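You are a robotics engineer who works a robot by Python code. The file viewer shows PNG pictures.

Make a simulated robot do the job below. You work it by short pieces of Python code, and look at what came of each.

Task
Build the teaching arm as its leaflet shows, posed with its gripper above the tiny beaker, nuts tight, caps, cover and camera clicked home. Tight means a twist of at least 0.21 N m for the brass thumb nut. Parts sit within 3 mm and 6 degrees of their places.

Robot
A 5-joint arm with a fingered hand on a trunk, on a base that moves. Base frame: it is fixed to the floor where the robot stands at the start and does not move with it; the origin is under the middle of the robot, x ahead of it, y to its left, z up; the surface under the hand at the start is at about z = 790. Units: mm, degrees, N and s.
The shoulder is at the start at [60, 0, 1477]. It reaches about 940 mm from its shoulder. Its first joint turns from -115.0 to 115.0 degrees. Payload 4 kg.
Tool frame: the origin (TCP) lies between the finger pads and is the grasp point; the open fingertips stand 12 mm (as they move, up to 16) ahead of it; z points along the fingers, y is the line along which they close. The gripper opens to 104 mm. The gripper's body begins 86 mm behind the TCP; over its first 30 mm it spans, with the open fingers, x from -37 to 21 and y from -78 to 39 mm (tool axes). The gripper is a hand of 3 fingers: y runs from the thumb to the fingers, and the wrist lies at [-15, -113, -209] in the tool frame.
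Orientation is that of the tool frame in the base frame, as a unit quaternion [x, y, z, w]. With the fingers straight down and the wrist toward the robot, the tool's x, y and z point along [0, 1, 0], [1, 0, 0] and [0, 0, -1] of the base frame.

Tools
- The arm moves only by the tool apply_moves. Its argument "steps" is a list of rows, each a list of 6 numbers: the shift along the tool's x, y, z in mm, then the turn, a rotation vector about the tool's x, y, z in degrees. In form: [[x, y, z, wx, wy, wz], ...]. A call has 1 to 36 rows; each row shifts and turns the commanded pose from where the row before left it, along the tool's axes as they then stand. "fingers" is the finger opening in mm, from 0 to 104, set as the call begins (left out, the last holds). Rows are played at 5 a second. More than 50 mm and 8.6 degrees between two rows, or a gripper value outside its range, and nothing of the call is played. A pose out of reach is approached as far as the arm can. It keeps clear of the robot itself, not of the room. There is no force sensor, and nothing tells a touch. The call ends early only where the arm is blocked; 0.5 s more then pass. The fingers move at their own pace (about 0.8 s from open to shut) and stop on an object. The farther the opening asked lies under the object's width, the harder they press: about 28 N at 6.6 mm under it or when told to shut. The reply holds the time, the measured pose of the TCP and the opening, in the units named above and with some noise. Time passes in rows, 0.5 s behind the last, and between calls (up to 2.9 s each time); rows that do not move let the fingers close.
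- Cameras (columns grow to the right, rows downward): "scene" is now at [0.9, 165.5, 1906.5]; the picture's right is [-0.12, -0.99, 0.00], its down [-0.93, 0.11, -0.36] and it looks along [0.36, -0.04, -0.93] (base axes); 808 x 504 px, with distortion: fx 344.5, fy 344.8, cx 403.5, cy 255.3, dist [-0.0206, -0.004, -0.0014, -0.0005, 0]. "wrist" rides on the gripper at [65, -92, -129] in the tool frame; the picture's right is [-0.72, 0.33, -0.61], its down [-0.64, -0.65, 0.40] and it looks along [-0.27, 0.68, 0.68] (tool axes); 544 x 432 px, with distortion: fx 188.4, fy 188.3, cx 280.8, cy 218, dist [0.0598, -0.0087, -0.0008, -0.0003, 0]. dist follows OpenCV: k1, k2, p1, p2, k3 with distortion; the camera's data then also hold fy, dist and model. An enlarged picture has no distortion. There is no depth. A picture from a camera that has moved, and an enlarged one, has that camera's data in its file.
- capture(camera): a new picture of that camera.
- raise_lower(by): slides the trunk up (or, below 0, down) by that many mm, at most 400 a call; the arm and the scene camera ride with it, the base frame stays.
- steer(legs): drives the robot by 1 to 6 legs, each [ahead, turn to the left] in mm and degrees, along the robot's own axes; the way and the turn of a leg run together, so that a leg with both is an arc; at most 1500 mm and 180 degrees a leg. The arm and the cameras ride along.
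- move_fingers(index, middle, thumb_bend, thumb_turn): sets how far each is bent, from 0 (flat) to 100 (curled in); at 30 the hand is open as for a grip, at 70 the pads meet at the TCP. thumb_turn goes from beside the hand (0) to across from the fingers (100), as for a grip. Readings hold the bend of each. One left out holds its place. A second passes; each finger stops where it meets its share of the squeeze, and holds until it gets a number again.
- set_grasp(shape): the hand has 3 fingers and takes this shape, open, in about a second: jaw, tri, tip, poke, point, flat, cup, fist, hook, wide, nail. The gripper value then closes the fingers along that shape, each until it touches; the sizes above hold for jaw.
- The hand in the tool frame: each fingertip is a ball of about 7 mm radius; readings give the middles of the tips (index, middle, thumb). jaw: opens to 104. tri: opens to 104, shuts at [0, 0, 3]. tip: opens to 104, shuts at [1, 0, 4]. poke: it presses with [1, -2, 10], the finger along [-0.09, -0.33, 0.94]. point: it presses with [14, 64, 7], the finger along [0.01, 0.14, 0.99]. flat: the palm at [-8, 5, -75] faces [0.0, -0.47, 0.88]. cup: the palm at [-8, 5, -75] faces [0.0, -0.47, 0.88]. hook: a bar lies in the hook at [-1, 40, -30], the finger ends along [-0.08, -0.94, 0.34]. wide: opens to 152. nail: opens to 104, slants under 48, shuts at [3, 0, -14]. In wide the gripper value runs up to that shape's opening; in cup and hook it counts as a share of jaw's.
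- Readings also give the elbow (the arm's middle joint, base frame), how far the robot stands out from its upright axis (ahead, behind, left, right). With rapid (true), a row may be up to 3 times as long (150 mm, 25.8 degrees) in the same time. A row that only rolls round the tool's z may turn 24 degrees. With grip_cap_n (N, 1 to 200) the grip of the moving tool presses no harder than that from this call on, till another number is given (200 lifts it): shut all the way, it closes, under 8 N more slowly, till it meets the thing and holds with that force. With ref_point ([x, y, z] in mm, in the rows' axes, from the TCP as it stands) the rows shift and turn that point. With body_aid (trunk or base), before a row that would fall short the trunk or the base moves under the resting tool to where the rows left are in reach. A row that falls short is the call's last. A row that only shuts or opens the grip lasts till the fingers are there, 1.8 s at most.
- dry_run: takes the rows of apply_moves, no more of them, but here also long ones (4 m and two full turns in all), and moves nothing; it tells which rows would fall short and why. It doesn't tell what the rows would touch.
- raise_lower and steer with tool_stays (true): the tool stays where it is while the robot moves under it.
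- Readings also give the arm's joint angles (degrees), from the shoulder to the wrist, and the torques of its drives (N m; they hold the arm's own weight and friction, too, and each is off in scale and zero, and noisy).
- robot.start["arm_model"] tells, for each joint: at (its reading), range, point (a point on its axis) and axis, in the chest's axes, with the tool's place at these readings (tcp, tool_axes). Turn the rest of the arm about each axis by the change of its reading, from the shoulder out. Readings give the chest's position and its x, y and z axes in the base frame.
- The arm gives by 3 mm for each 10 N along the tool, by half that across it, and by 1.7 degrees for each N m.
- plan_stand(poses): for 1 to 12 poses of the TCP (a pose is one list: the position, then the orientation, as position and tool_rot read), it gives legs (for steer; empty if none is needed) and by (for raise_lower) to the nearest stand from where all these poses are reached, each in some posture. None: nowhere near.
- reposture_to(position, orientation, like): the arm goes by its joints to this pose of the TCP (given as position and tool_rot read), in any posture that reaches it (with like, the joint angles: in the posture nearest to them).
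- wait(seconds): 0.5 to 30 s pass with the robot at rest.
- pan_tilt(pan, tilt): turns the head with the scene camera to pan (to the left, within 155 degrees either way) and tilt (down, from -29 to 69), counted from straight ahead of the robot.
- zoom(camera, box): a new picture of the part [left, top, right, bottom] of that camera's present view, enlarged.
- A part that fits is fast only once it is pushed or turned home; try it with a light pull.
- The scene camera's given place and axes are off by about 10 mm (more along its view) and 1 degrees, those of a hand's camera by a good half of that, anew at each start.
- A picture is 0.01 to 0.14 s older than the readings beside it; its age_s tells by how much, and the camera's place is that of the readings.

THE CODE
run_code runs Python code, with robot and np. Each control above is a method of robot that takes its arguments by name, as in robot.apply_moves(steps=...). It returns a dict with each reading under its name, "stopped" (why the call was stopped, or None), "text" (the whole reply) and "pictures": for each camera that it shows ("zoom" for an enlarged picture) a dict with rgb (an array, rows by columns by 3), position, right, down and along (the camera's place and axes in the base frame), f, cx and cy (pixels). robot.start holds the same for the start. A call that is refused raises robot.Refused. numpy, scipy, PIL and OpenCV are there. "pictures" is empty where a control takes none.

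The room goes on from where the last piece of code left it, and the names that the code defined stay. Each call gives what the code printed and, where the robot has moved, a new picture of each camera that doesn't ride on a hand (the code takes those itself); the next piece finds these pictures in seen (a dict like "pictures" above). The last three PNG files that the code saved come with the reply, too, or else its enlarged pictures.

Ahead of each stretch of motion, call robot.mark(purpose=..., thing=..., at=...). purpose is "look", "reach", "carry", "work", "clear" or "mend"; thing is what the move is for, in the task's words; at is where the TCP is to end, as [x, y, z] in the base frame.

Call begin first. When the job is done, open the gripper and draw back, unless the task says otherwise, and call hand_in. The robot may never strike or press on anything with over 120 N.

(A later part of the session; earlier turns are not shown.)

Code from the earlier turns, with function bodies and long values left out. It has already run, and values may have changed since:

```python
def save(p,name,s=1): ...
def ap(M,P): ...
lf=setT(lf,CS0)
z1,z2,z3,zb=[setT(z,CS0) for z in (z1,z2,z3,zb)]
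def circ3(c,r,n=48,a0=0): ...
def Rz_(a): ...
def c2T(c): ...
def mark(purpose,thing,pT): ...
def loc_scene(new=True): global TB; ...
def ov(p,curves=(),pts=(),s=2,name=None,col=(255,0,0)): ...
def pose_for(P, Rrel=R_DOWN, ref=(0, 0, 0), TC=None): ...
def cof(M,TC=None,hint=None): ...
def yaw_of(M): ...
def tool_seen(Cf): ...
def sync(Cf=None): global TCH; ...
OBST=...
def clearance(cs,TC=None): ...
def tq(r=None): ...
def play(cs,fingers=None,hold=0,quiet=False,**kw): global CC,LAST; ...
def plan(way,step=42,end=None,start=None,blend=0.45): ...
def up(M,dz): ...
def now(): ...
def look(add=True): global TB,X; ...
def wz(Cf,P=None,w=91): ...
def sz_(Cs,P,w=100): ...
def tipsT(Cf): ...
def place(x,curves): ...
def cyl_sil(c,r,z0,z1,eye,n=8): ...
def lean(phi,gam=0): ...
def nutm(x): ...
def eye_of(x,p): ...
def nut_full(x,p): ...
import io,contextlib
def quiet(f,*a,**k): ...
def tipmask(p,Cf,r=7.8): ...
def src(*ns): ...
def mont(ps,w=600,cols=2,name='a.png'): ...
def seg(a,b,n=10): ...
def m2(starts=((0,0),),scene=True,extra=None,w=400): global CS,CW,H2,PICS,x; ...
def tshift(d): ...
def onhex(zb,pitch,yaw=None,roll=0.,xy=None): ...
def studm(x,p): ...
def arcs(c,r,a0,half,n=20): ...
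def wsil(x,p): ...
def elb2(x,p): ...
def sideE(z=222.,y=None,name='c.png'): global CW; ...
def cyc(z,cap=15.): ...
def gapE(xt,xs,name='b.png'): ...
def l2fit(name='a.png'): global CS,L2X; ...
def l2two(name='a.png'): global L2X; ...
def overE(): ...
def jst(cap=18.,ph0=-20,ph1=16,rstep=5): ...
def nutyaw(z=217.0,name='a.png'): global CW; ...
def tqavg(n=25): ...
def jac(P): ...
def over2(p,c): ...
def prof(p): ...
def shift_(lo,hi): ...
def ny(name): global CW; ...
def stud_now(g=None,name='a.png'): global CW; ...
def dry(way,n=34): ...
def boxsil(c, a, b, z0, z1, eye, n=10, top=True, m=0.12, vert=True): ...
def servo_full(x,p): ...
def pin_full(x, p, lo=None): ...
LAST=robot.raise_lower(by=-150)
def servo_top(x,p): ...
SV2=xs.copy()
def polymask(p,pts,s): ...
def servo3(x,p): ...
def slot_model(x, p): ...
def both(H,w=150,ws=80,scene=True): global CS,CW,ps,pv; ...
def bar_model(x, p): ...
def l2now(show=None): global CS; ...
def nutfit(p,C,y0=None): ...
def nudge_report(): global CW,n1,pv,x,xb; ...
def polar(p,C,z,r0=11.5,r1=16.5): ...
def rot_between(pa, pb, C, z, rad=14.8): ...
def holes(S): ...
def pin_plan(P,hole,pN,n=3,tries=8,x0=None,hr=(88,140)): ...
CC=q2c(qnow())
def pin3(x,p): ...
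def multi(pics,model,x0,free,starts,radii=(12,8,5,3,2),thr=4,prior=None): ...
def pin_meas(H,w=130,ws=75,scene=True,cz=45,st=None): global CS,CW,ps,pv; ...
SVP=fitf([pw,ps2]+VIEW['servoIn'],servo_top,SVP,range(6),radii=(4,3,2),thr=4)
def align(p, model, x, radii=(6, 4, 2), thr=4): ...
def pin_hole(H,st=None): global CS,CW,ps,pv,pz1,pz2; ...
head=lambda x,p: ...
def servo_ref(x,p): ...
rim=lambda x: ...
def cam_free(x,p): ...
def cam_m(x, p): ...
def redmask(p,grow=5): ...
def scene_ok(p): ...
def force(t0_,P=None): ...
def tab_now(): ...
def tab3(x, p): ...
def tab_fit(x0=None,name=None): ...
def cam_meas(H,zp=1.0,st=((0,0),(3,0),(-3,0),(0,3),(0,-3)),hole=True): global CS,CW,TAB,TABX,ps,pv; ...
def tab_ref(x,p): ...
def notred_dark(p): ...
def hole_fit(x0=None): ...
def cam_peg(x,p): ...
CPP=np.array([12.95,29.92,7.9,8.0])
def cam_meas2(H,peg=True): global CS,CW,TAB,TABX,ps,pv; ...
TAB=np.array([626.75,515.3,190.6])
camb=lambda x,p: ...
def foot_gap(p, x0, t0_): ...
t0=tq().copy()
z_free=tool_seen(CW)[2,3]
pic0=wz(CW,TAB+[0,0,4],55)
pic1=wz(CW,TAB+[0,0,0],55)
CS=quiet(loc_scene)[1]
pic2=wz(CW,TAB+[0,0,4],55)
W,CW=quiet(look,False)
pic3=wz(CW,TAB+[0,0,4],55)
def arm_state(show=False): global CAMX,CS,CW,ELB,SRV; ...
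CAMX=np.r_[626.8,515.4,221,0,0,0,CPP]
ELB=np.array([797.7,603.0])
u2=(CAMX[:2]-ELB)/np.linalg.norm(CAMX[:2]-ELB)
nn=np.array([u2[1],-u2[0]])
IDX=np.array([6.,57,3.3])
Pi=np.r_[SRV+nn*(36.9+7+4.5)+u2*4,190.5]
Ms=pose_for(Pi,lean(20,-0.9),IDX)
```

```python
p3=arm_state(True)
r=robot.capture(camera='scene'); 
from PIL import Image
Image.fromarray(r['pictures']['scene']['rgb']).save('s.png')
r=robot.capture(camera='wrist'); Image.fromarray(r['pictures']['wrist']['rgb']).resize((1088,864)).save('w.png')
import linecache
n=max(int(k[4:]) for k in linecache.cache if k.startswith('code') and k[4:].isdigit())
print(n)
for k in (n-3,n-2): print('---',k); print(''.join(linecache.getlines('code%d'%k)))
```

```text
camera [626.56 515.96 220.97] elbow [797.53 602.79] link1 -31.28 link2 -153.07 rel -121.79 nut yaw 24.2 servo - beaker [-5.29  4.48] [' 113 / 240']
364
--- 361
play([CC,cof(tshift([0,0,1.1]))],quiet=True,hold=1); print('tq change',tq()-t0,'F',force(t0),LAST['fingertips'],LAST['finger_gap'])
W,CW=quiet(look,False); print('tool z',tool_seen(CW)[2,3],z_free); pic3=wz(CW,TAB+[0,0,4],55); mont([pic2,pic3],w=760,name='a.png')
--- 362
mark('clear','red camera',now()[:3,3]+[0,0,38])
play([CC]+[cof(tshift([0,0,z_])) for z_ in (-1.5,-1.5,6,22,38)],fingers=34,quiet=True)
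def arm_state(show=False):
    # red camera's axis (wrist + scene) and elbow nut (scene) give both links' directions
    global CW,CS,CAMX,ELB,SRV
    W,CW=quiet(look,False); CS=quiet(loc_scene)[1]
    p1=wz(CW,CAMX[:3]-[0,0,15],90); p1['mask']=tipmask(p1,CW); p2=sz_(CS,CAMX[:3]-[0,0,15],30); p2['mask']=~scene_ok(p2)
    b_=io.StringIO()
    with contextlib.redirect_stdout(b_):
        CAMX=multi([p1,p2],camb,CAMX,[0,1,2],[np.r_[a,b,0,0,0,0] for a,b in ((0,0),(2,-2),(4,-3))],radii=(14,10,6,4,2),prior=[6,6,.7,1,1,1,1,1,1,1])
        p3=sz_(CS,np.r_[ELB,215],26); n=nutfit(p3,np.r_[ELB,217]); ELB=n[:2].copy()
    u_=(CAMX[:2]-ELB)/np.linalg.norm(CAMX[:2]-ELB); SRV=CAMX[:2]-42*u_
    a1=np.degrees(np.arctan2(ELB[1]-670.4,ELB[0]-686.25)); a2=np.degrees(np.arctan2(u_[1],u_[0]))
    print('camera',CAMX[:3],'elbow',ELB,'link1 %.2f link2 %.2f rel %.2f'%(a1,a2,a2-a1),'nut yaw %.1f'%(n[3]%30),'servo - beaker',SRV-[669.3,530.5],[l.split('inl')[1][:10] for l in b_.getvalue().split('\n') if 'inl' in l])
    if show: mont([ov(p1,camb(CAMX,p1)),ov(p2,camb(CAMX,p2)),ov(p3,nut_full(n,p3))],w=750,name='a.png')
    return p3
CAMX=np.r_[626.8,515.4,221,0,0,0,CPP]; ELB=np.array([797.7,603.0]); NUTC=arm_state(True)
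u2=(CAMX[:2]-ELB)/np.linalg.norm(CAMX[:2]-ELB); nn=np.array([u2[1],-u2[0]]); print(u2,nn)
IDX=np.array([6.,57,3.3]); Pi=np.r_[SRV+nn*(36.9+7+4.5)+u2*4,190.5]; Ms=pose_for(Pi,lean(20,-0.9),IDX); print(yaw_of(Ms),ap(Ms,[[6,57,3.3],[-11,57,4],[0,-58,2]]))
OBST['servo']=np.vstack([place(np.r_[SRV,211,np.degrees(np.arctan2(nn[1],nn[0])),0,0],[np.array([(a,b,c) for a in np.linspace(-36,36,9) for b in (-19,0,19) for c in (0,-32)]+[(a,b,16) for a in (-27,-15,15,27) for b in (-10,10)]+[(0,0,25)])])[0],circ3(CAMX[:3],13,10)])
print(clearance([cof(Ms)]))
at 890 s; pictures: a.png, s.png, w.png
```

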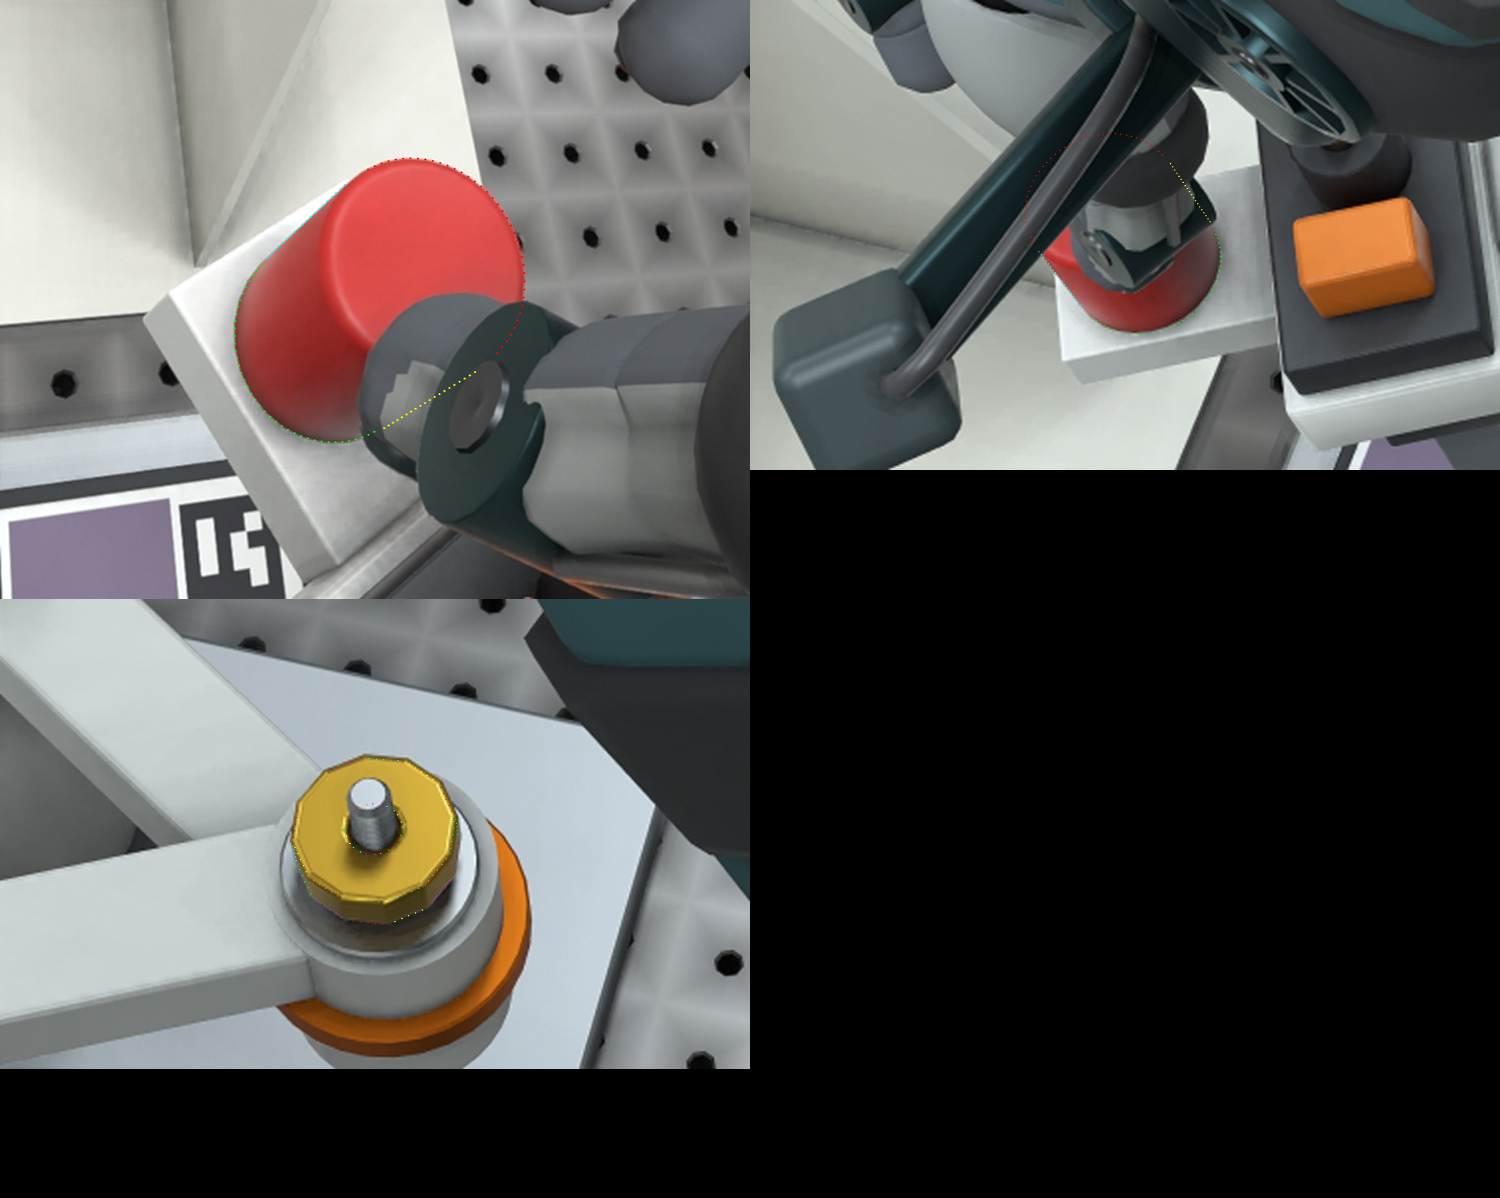

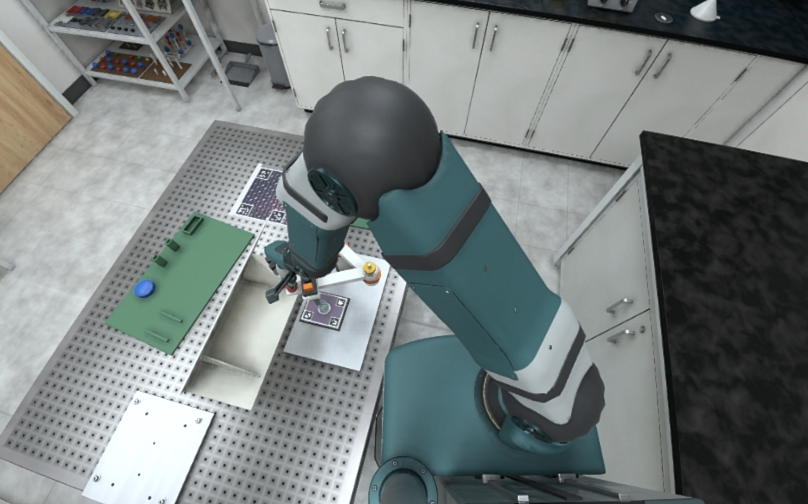

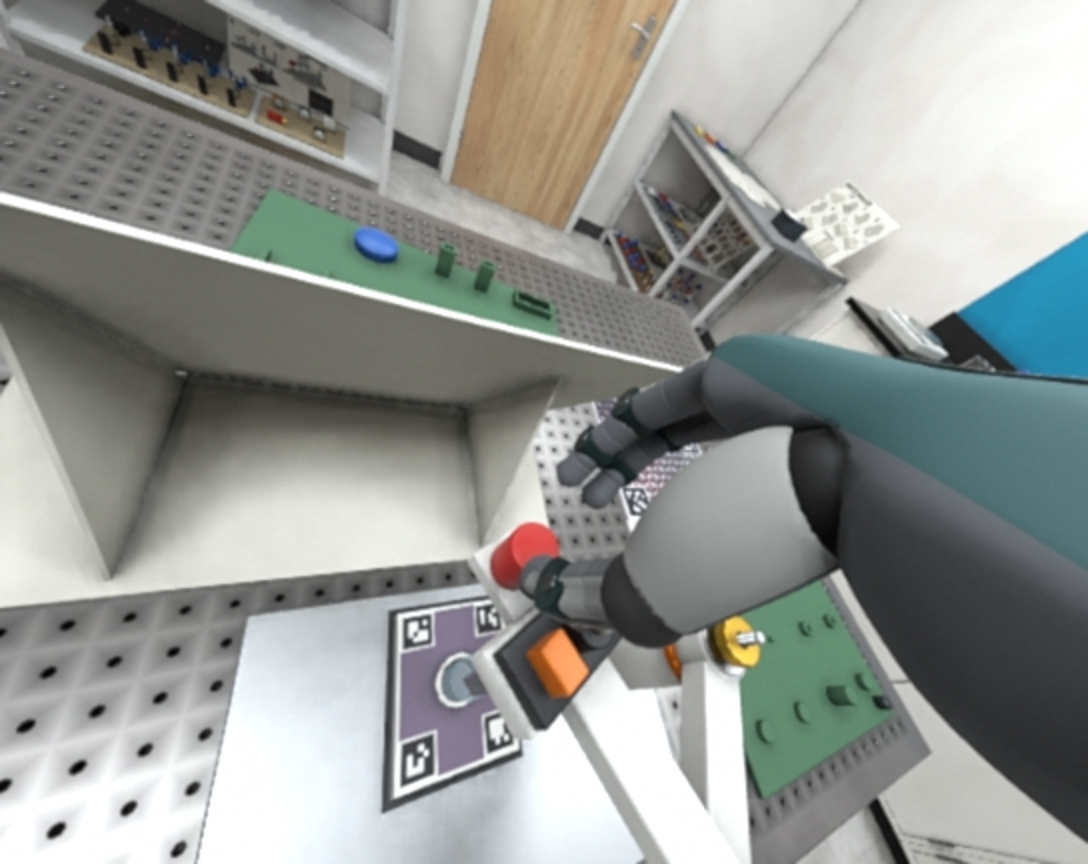

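```python
save(z1,'a.png',2); save(lf,'b.png',2)
```

```text
at 890 s; pictures: a.png, b.png
```

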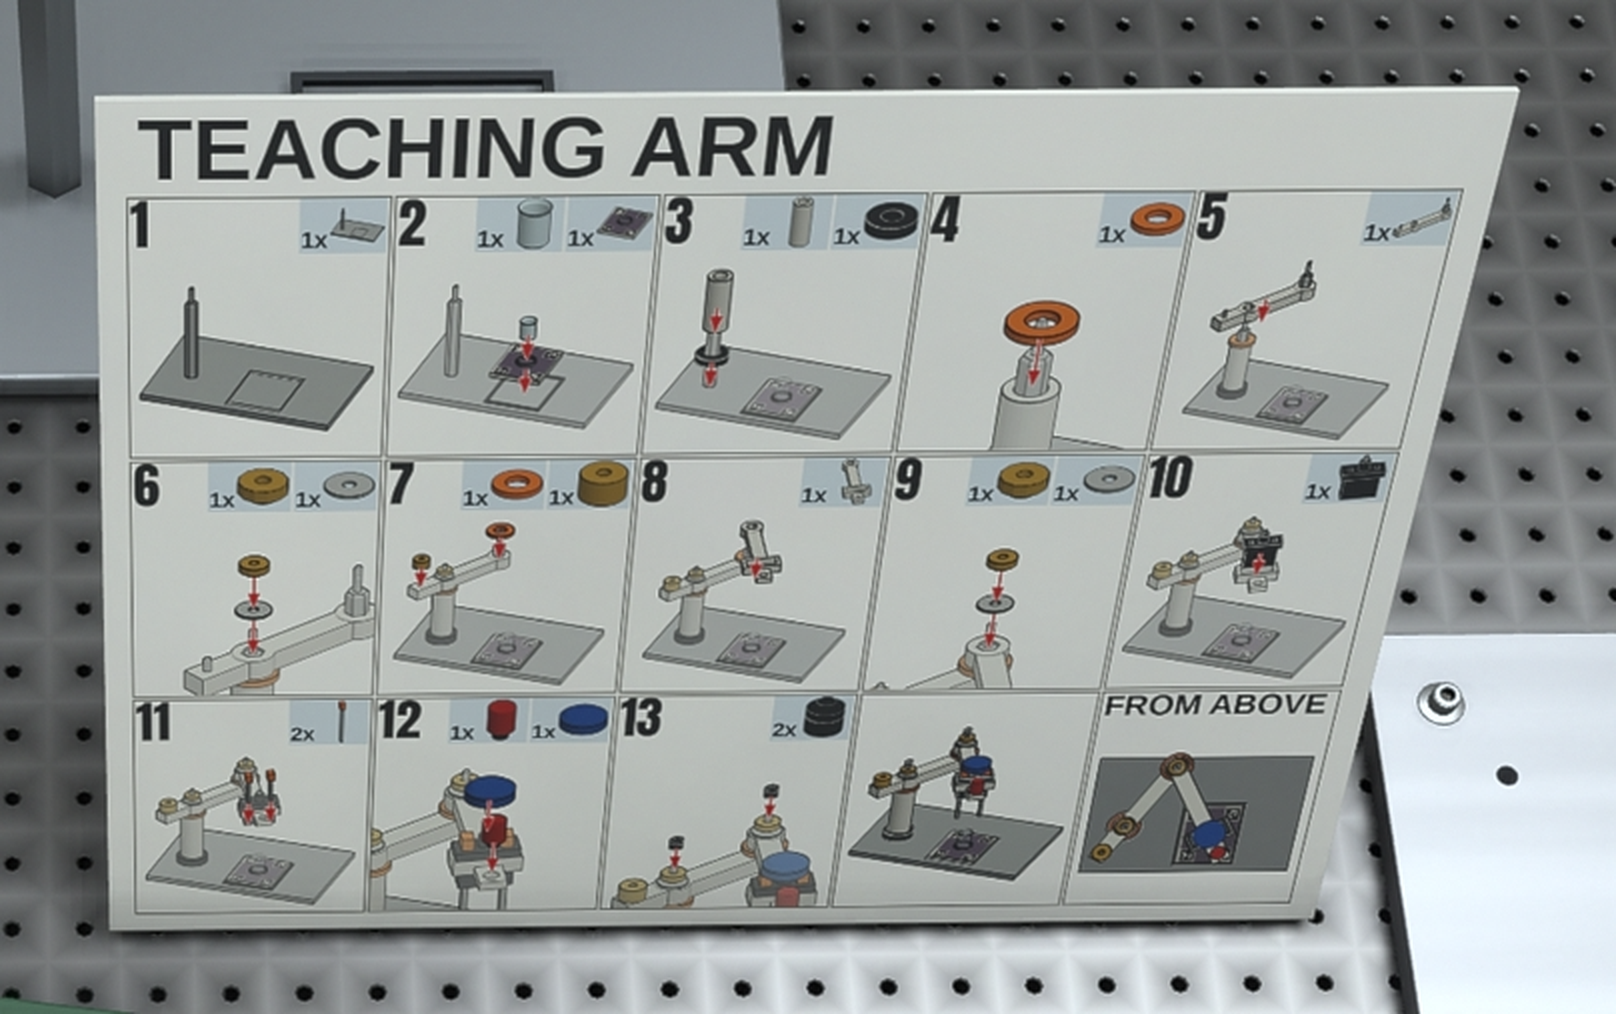

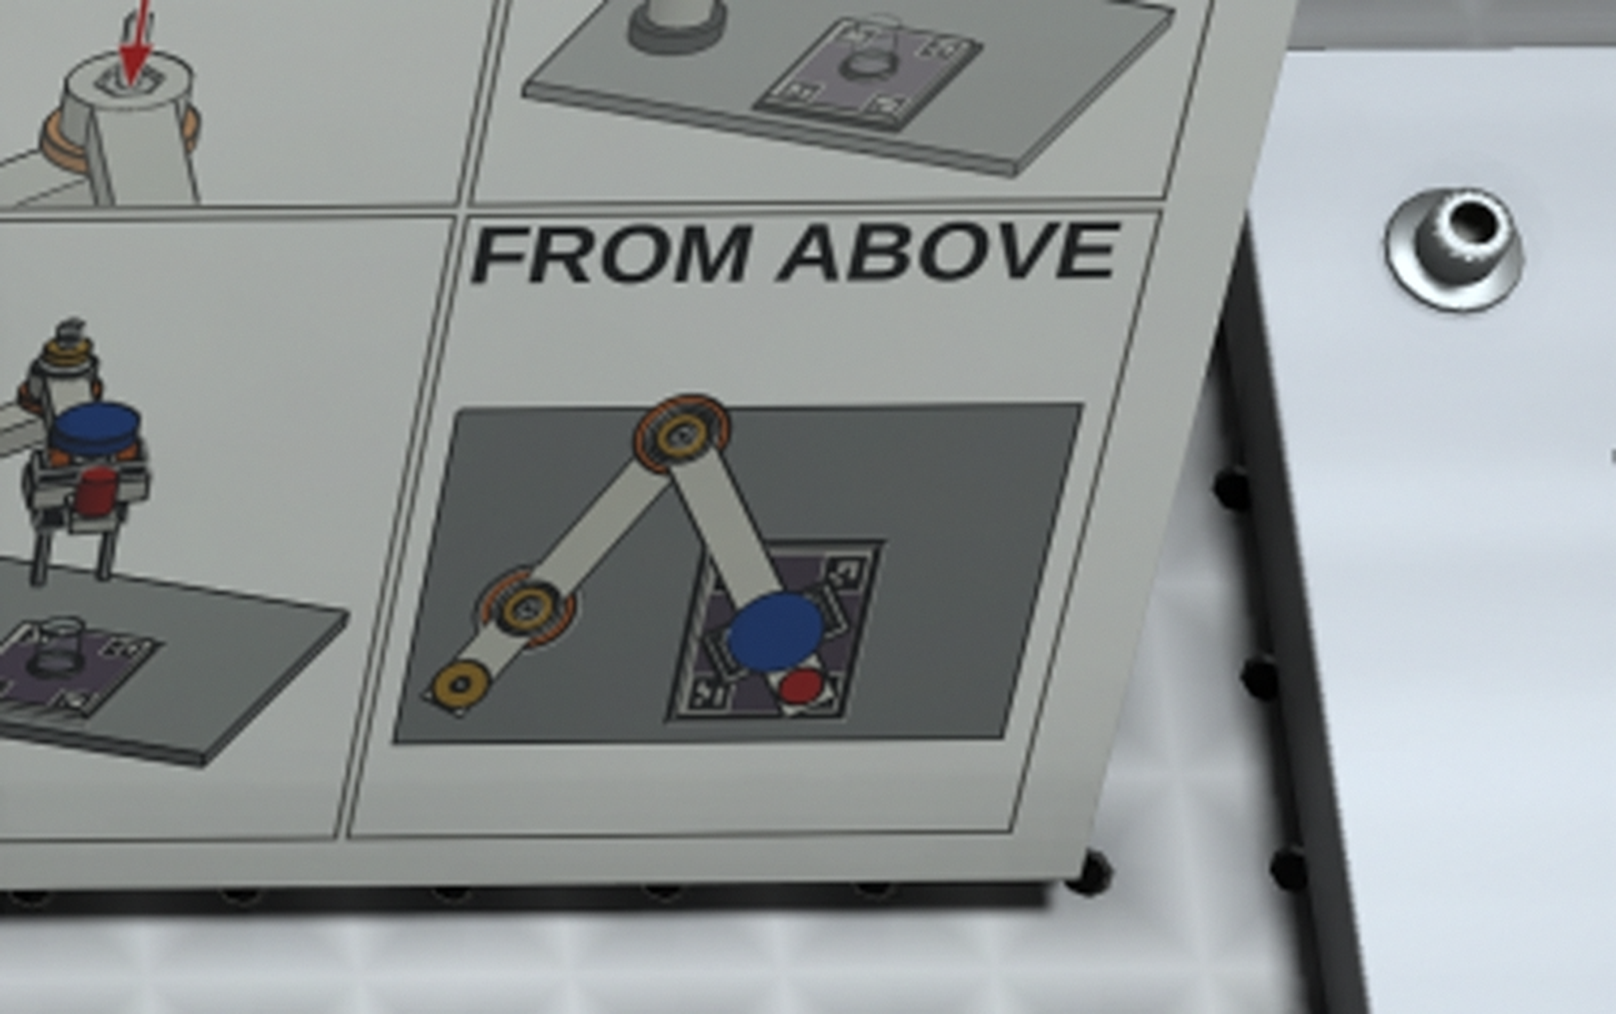

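```python
mark('mend','teaching arm, to pose its gripper above the tiny beaker',Ms[:3,3])
cs=plan([up(Ms,66),up(Ms,30),up(Ms,0)],step=24,end=8,blend=0.3)
print(len(cs),clearance(cs)); 
for c in cs: print(ap(TCH@c2T(c),[[6,57,3.3],[0,-58,2]]).round(0).ravel())
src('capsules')
```

```text
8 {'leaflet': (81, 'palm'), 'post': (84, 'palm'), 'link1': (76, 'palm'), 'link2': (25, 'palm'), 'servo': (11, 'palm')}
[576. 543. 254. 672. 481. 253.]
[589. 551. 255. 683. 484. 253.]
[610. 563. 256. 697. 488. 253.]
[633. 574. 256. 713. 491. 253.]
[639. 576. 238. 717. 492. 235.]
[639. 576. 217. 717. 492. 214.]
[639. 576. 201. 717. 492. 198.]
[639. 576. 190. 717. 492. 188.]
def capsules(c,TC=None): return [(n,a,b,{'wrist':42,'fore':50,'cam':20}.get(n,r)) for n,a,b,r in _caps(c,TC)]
at 890 s; pictures: none, as the robot has not moved
```

```python
play(cs[:5],fingers=100,quiet=True,grip_cap_n=60)
W,CW=quiet(look,False); print(tipsT(CW)); 
CS=quiet(loc_scene)[1]
mont([wz(CW,np.r_[SRV,200]+[-15,25,0],170),sz_(CS,np.r_[SRV,200],70)],w=760)
```

```text
[[638.61 576.84 236.37]
 [651.55 587.56 230.19]
 [718.06 492.89 235.11]]
at 891 s; pictures: scene, a.png
```

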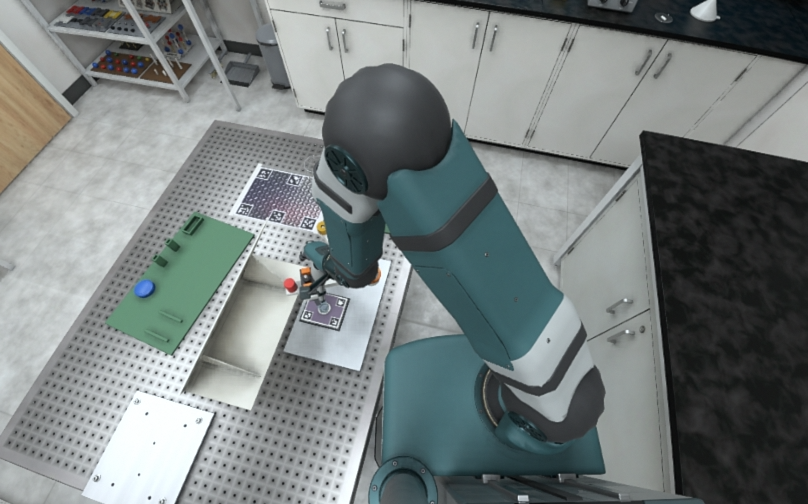

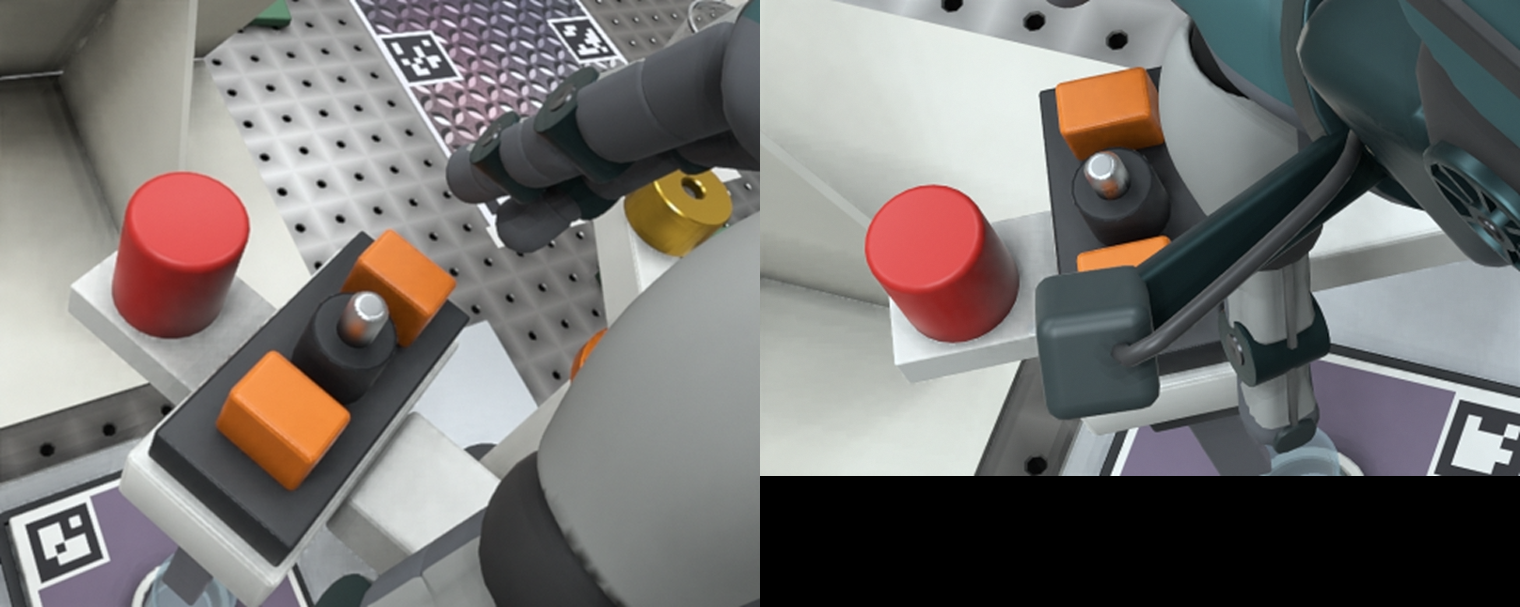

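```python
play(cs[4:],quiet=True,hold=1); t0=tq().copy(); tips0=np.array(LAST['fingertips']); print(t0,tips0)
W,CW=quiet(look,False); print(tipsT(CW))
dirp=np.array([np.cos(np.radians(-62)),np.sin(np.radians(-62)),0]); M0=now().copy(); R0_=Rz_(-CC[0])@(c2T(CC)[:3,:3])
def pulled(s): return pose_for(ap(M0,IDX)+dirp*s,lean(20,-0.9),IDX)
mark('mend','teaching arm, to pose its gripper above the tiny beaker',pulled(14)[:3,3])
play([CC]+[cof(pulled(s)) for s in (4,7,9,11)],quiet=True,hold=1)
print('F',force(t0,ap(now(),IDX)),np.array(LAST['fingertips'])-tips0)
p3=arm_state(True); print(tipsT(CW))
```

```text
[  0.03 -11.45  -1.21  -0.78   0.06] [[  6.1  57.    3.2]
 [-11.4  57.1   4.2]
 [  0.2 -58.1   2. ]]
[[637.52 576.92 189.29]
 [649.78 587.46 182.53]
 [716.21 492.73 187.42]]
F [ 0.31 -7.3  -0.21] [[-0.4  0.9 -0.1]
 [ 0.   0.   0. ]
 [ 0.   0.   0. ]]
camera [629.56 511.76 220.61] elbow [796.81 603.03] link1 -31.36 link2 -151.38 rel -120.02 nut yaw 20.8 servo - beaker [-2.87  1.38] [' 152 / 240']
[[640.66 569.98 190.86]
 [653.12 579.62 184.06]
 [720.16 485.33 189.11]]
at 894 s; pictures: scene, a.png
```

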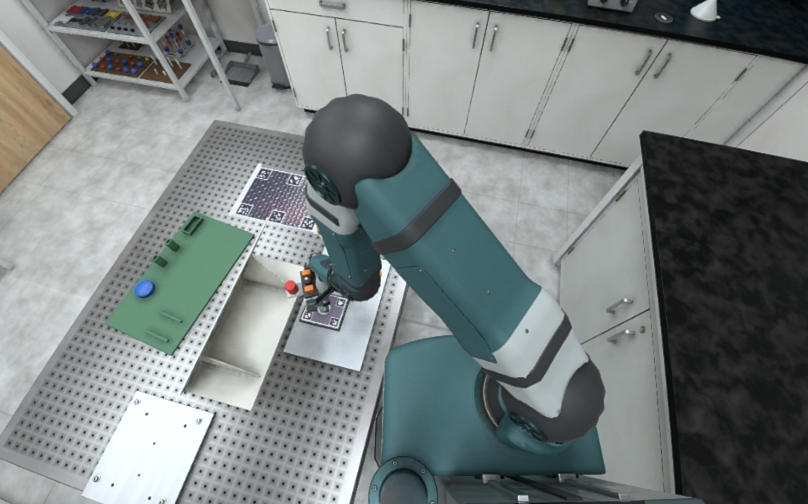

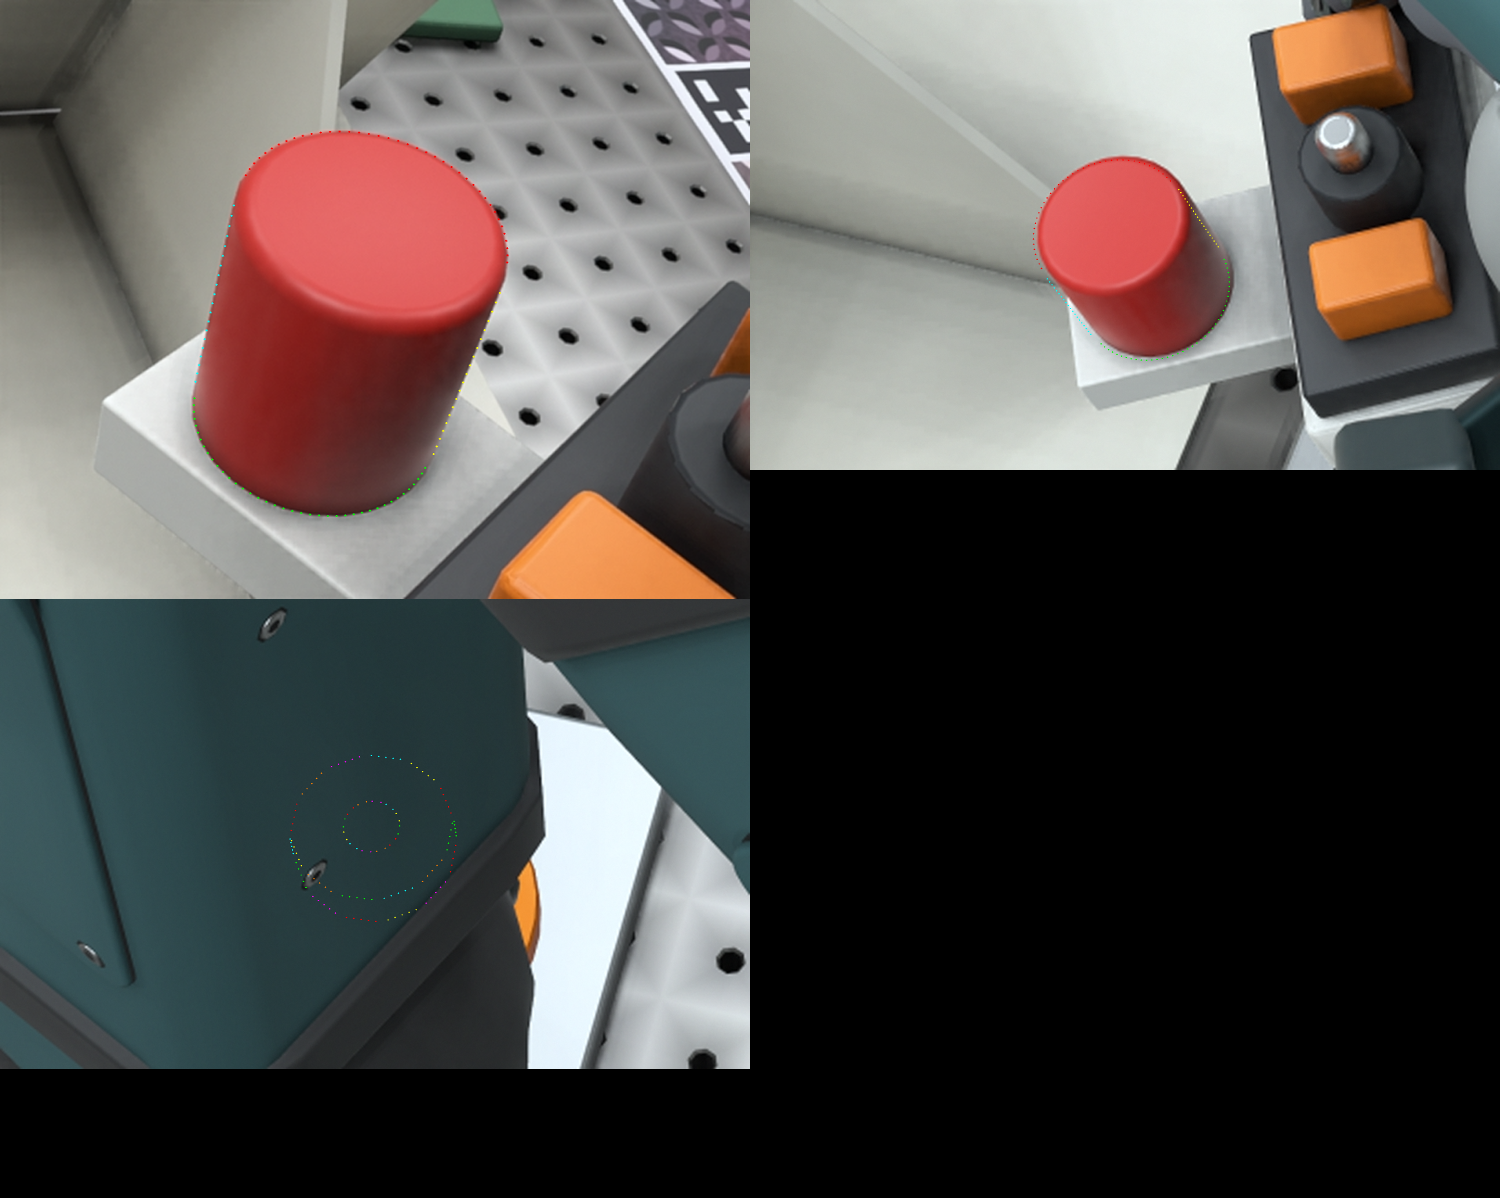

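```python
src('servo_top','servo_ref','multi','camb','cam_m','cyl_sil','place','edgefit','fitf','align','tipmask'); print(SVP)
ELB=np.array([797.53,602.79])
```

```text
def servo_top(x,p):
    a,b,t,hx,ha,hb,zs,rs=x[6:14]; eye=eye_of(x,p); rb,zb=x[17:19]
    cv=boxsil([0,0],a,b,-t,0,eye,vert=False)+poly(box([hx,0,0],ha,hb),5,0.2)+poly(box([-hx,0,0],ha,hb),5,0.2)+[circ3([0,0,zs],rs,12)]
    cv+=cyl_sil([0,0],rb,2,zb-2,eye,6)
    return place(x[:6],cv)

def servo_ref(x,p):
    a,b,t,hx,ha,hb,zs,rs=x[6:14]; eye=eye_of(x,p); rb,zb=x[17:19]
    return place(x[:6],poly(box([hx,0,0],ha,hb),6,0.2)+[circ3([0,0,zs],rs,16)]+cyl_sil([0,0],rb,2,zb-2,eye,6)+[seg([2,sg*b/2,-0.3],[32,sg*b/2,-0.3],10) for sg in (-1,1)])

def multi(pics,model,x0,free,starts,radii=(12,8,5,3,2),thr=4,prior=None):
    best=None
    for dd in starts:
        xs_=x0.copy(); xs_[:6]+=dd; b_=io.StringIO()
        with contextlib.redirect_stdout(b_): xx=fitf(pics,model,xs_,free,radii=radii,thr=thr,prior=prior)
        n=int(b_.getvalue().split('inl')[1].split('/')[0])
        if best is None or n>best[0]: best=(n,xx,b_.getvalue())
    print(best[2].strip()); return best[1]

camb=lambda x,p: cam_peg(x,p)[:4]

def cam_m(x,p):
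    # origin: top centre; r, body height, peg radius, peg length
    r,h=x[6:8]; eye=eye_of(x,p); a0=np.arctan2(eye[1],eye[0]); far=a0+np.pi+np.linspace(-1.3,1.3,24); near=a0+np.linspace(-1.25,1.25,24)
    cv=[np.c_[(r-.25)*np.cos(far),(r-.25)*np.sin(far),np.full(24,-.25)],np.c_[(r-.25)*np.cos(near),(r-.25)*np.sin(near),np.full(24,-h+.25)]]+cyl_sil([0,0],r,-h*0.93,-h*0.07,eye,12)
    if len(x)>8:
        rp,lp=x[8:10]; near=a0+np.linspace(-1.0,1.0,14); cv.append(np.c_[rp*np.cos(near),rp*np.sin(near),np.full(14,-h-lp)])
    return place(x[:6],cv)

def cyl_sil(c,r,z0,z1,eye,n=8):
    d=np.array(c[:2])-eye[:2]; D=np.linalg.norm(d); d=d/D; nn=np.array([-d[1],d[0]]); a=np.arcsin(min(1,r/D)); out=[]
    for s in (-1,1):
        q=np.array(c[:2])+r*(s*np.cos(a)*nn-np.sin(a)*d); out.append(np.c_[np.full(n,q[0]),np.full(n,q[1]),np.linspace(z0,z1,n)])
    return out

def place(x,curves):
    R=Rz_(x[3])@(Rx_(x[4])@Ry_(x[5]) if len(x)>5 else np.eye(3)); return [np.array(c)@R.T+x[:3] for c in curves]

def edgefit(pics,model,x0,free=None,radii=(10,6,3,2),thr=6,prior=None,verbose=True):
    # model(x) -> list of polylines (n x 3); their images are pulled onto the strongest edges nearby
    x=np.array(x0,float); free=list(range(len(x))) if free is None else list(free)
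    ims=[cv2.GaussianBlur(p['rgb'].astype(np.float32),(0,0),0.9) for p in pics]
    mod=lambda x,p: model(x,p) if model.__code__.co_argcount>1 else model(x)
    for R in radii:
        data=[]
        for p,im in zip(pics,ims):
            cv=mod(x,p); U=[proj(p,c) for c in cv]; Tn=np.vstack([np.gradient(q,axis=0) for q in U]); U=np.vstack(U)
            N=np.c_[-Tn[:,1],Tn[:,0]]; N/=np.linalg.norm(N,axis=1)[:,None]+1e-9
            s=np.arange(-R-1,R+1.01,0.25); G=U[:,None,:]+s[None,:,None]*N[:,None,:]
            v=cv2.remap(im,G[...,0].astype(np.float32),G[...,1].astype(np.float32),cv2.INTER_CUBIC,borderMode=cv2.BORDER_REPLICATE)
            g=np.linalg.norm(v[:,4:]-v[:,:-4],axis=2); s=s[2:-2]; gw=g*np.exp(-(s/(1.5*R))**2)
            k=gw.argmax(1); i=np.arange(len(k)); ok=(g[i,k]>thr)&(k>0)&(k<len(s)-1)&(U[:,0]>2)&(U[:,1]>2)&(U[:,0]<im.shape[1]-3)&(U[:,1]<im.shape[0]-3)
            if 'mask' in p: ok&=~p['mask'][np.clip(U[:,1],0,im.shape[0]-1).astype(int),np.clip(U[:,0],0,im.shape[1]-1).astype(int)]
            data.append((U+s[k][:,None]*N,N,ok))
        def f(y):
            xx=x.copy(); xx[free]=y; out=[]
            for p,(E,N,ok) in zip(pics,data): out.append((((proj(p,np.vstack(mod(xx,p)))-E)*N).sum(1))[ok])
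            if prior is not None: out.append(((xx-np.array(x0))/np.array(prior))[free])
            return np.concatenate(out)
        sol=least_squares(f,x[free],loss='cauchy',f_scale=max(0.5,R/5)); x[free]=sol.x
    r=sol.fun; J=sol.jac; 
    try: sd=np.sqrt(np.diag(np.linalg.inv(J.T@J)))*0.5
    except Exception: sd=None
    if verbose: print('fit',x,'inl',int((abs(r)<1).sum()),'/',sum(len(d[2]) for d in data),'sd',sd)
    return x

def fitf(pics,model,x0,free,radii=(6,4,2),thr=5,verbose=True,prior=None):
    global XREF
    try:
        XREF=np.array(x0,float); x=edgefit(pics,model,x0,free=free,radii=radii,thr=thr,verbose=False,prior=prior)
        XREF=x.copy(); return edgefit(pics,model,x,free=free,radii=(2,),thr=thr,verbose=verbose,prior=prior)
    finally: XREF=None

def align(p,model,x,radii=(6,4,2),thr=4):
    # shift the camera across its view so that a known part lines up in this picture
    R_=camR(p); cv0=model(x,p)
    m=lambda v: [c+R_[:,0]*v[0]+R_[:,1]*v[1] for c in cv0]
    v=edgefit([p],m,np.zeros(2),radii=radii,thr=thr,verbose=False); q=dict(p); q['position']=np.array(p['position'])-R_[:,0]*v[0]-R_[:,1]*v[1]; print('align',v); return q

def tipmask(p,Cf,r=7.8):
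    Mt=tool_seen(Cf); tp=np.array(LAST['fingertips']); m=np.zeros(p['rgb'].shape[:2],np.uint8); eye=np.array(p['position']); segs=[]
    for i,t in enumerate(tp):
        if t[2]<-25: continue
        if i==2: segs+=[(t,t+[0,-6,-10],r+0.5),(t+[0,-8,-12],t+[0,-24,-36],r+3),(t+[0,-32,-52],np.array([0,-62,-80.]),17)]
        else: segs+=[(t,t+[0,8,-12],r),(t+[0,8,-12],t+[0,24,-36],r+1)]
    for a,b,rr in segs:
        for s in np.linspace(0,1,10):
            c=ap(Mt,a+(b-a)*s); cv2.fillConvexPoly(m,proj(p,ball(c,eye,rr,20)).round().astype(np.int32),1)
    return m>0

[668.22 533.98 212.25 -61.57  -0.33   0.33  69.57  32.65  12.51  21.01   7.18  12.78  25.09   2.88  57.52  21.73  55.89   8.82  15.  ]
at 894 s; pictures: none, as the robot has not moved
```

```python
def servo_now(show=True,starts=((0,0,0),(2,-2,1),(-2,2,-1))):
    global CW,CS,SV2
    W,CW=quiet(look,False); CS=quiet(loc_scene)[1]
    P=SV2[:3]+[0,0,8]
    p1=wz(CW,P,170); p1['mask']=tipmask(p1,CW); p2=sz_(CS,P,36); p2['mask']=~scene_ok(p2)
    SV2=multi([p1,p2],servo_ref,SV2,[0,1,2,3],[np.r_[a,b,0,c,0,0] for a,b,c in starts],radii=(10,6,4,2),prior=[6,6,1,3]+[1]*15)
    print('servo - beaker',SV2[:2]-[669.3,530.5],'link2 %.2f'%(SV2[3]-90))
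    if show: mont([ov(p1,servo_ref(SV2,p1)),ov(p2,servo_ref(SV2,p2))],w=780)
    return p1,p2
SV2=SVP.copy(); SV2[:4]=[666.4,531.9,211.2,-61.4]
pa,pb=servo_now()
```

```text
fit [669.29 528.01 215.22 -61.18  -0.33   0.33  69.57  32.65  12.51  21.01   7.18  12.78  25.09   2.88  57.52  21.73  55.89   8.82  15.  ] inl 40 / 144 sd [0.07 0.11 0.17 0.13]
servo - beaker [-0.01 -2.49] link2 -151.18
at 894 s; pictures: a.png
```

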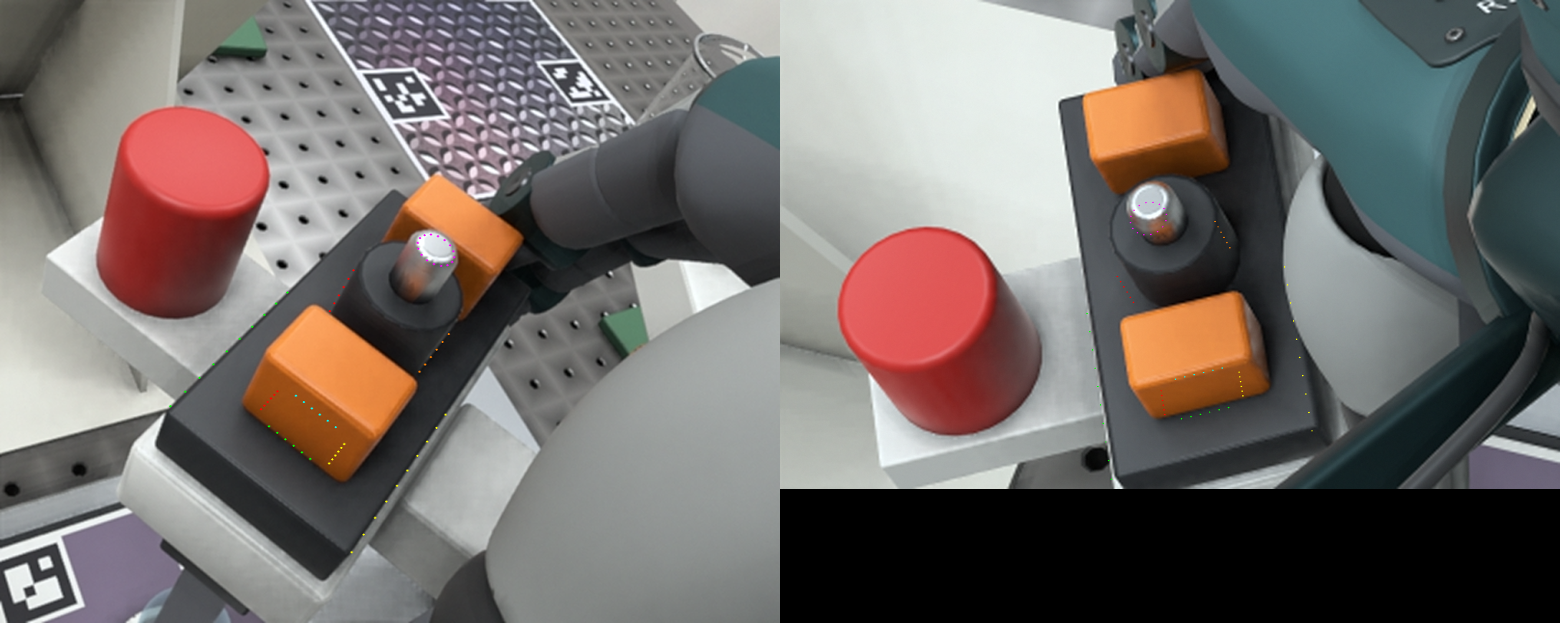

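```python
def head_m(x,p):
    # origin: centre of the servo flange's top; x along the flange (toward -Y), the red camera 42 mm along -y
    a,b,zs,rs,rb,zb,dc,zc=x[6:14]; eye=eye_of(x,p)
    cv=[circ3([0,0,zs],rs,20)]+cyl_sil([0,0],3.5,zb+2,zs-1.5,eye,6)+cyl_sil([0,0],rb,6,zb-2,eye,5)
    cv+=[seg([-10,-b/2,-0.3],[33,-b/2,-0.3],12),seg([a/2-.3,-14,-0.3],[a/2-.3,14,-0.3],10)]
    e=eye-np.array([0,-dc,0]); r,h=CAMX[6:8]; a0=np.arctan2(e[1],e[0]); far=a0+np.pi+np.linspace(-1.3,1.3,16); near=a0+np.linspace(-1.25,1.25,16)
    cv+=[np.c_[(r-.25)*np.cos(far),(r-.25)*np.sin(far)-dc,np.full(16,zc-.25)],np.c_[(r-.25)*np.cos(near),(r-.25)*np.sin(near)-dc,np.full(16,zc-h+.25)]]+cyl_sil([0,-dc],r,zc-h*0.93,zc-h*0.07,eye,8)
    return place(x[:6],cv)
HD=np.r_[666.6,531.5,211.2,-61.3,0,0,69.57,32.65,25.09,2.6,8.82,15,42,9.7]
pa=wz(CW,HD[:3]+[-12,-6,0],175); pa['mask']=tipmask(pa,CW); pb=sz_(CS,HD[:3]+[-12,-6,0],40); pb['mask']=~scene_ok(pb)
HD=multi([pa,pb],head_m,HD,[0,1,2,3,8,9,12,13],[np.r_[a,b,0,c,0,0] for a,b,c in ((0,0,0),(1,-1,1),(-1,1,-1))],radii=(8,6,4,2),prior=[6,6,1,3,1,1,1,1,.5,.5,1,1,.5,.5])
mont([ov(pa,head_m(HD,pa)),ov(pb,head_m(HD,pb))],w=780)
```

```text
fit [667.05 531.27 211.18 -62.57   0.     0.    69.57  32.65  25.09   2.6    8.82  15.    41.42  10.28] inl 77 / 224 sd [0.11 0.1  0.22 0.15 0.25 0.25 0.08 0.19]
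at 894 s; pictures: a.png
```

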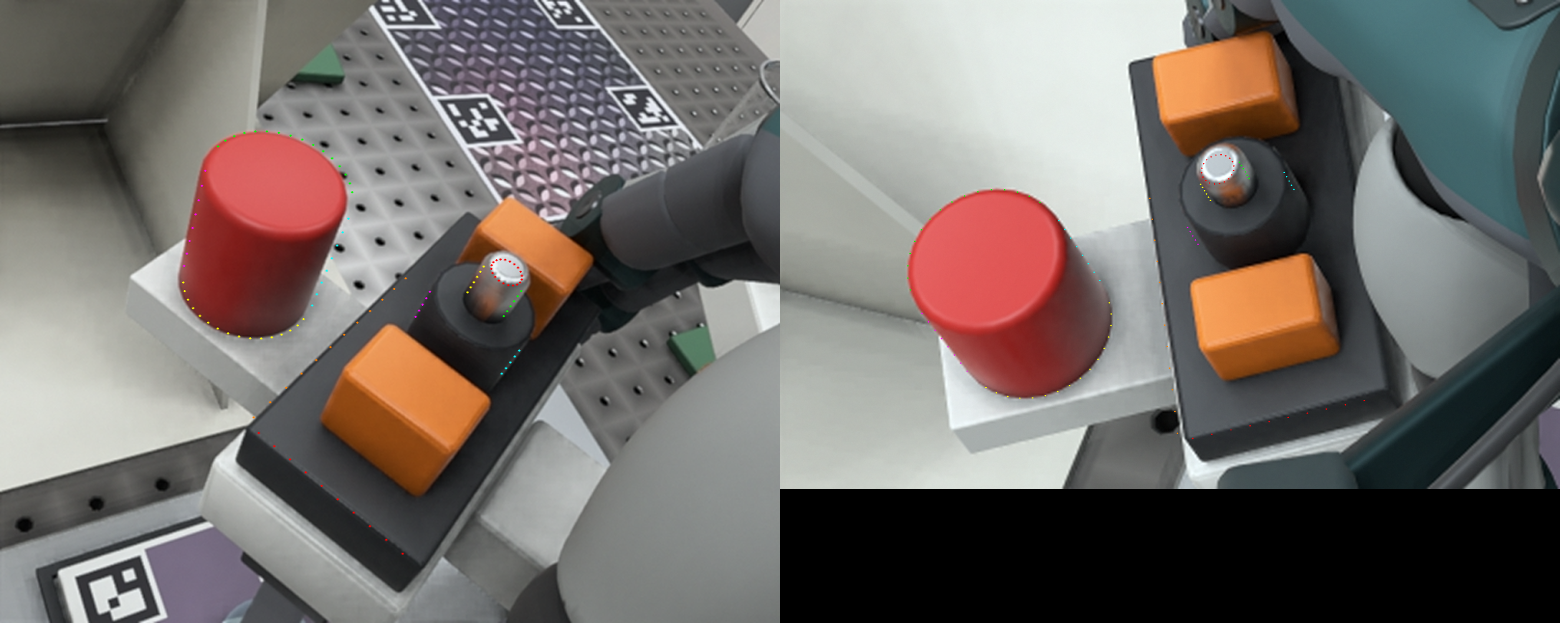

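```python
HD[12]=42; HD[13]=9.7
def head_now(show=True,new=True):
    global CW,CS,HD,pa,pb
    if new:
        W,CW=quiet(look,False); CS=quiet(loc_scene)[1]
        pa=wz(CW,HD[:3]+[-12,-6,0],175); pa['mask']=tipmask(pa,CW); pb=sz_(CS,HD[:3]+[-12,-6,0],40); pb['mask']=~scene_ok(pb)
    out=[]
    for p in (pa,pb):
        b_=io.StringIO()
        with contextlib.redirect_stdout(b_): x=multi([p],head_m,HD,[0,1,3],[np.r_[a,b,0,c,0,0] for a,b,c in ((0,0,0),(1.5,-1.5,1),(-1.5,1.5,-1),(2,0,0))],radii=(8,6,4,2),prior=[6,6,1,3]+[1]*10)
        out.append(x); u_=Rz_(x[3]-90)[:2,0]; E=x[:2]-149.8*u_
        print('servo',x[:2],'- beaker',x[:2]-[669.3,530.5],'link2 %.2f'%(x[3]-90),'elbow',E,'l1 len %.1f ang %.2f'%(np.hypot(*(E-[686.25,670.4])),np.degrees(np.arctan2(E[1]-670.4,E[0]-686.25))),b_.getvalue().split('inl')[1][:10])
    HD=(out[0]+out[1])/2
    if show: mont([ov(pa,head_m(out[0],pa)),ov(pb,head_m(out[1],pb))],w=780)
    return out
o=head_now(new=False)
```

```text
servo [666.9  531.16] - beaker [-2.4   0.66] link2 -152.28 elbow [799.5  600.85] l1 len 132.9 ang -31.56  70 / 112 
servo [667.08 532.23] - beaker [-2.22  1.73] link2 -151.83 elbow [799.13 602.96] l1 len 131.5 ang -30.86  37 / 112
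at 894 s; pictures: a.png
```

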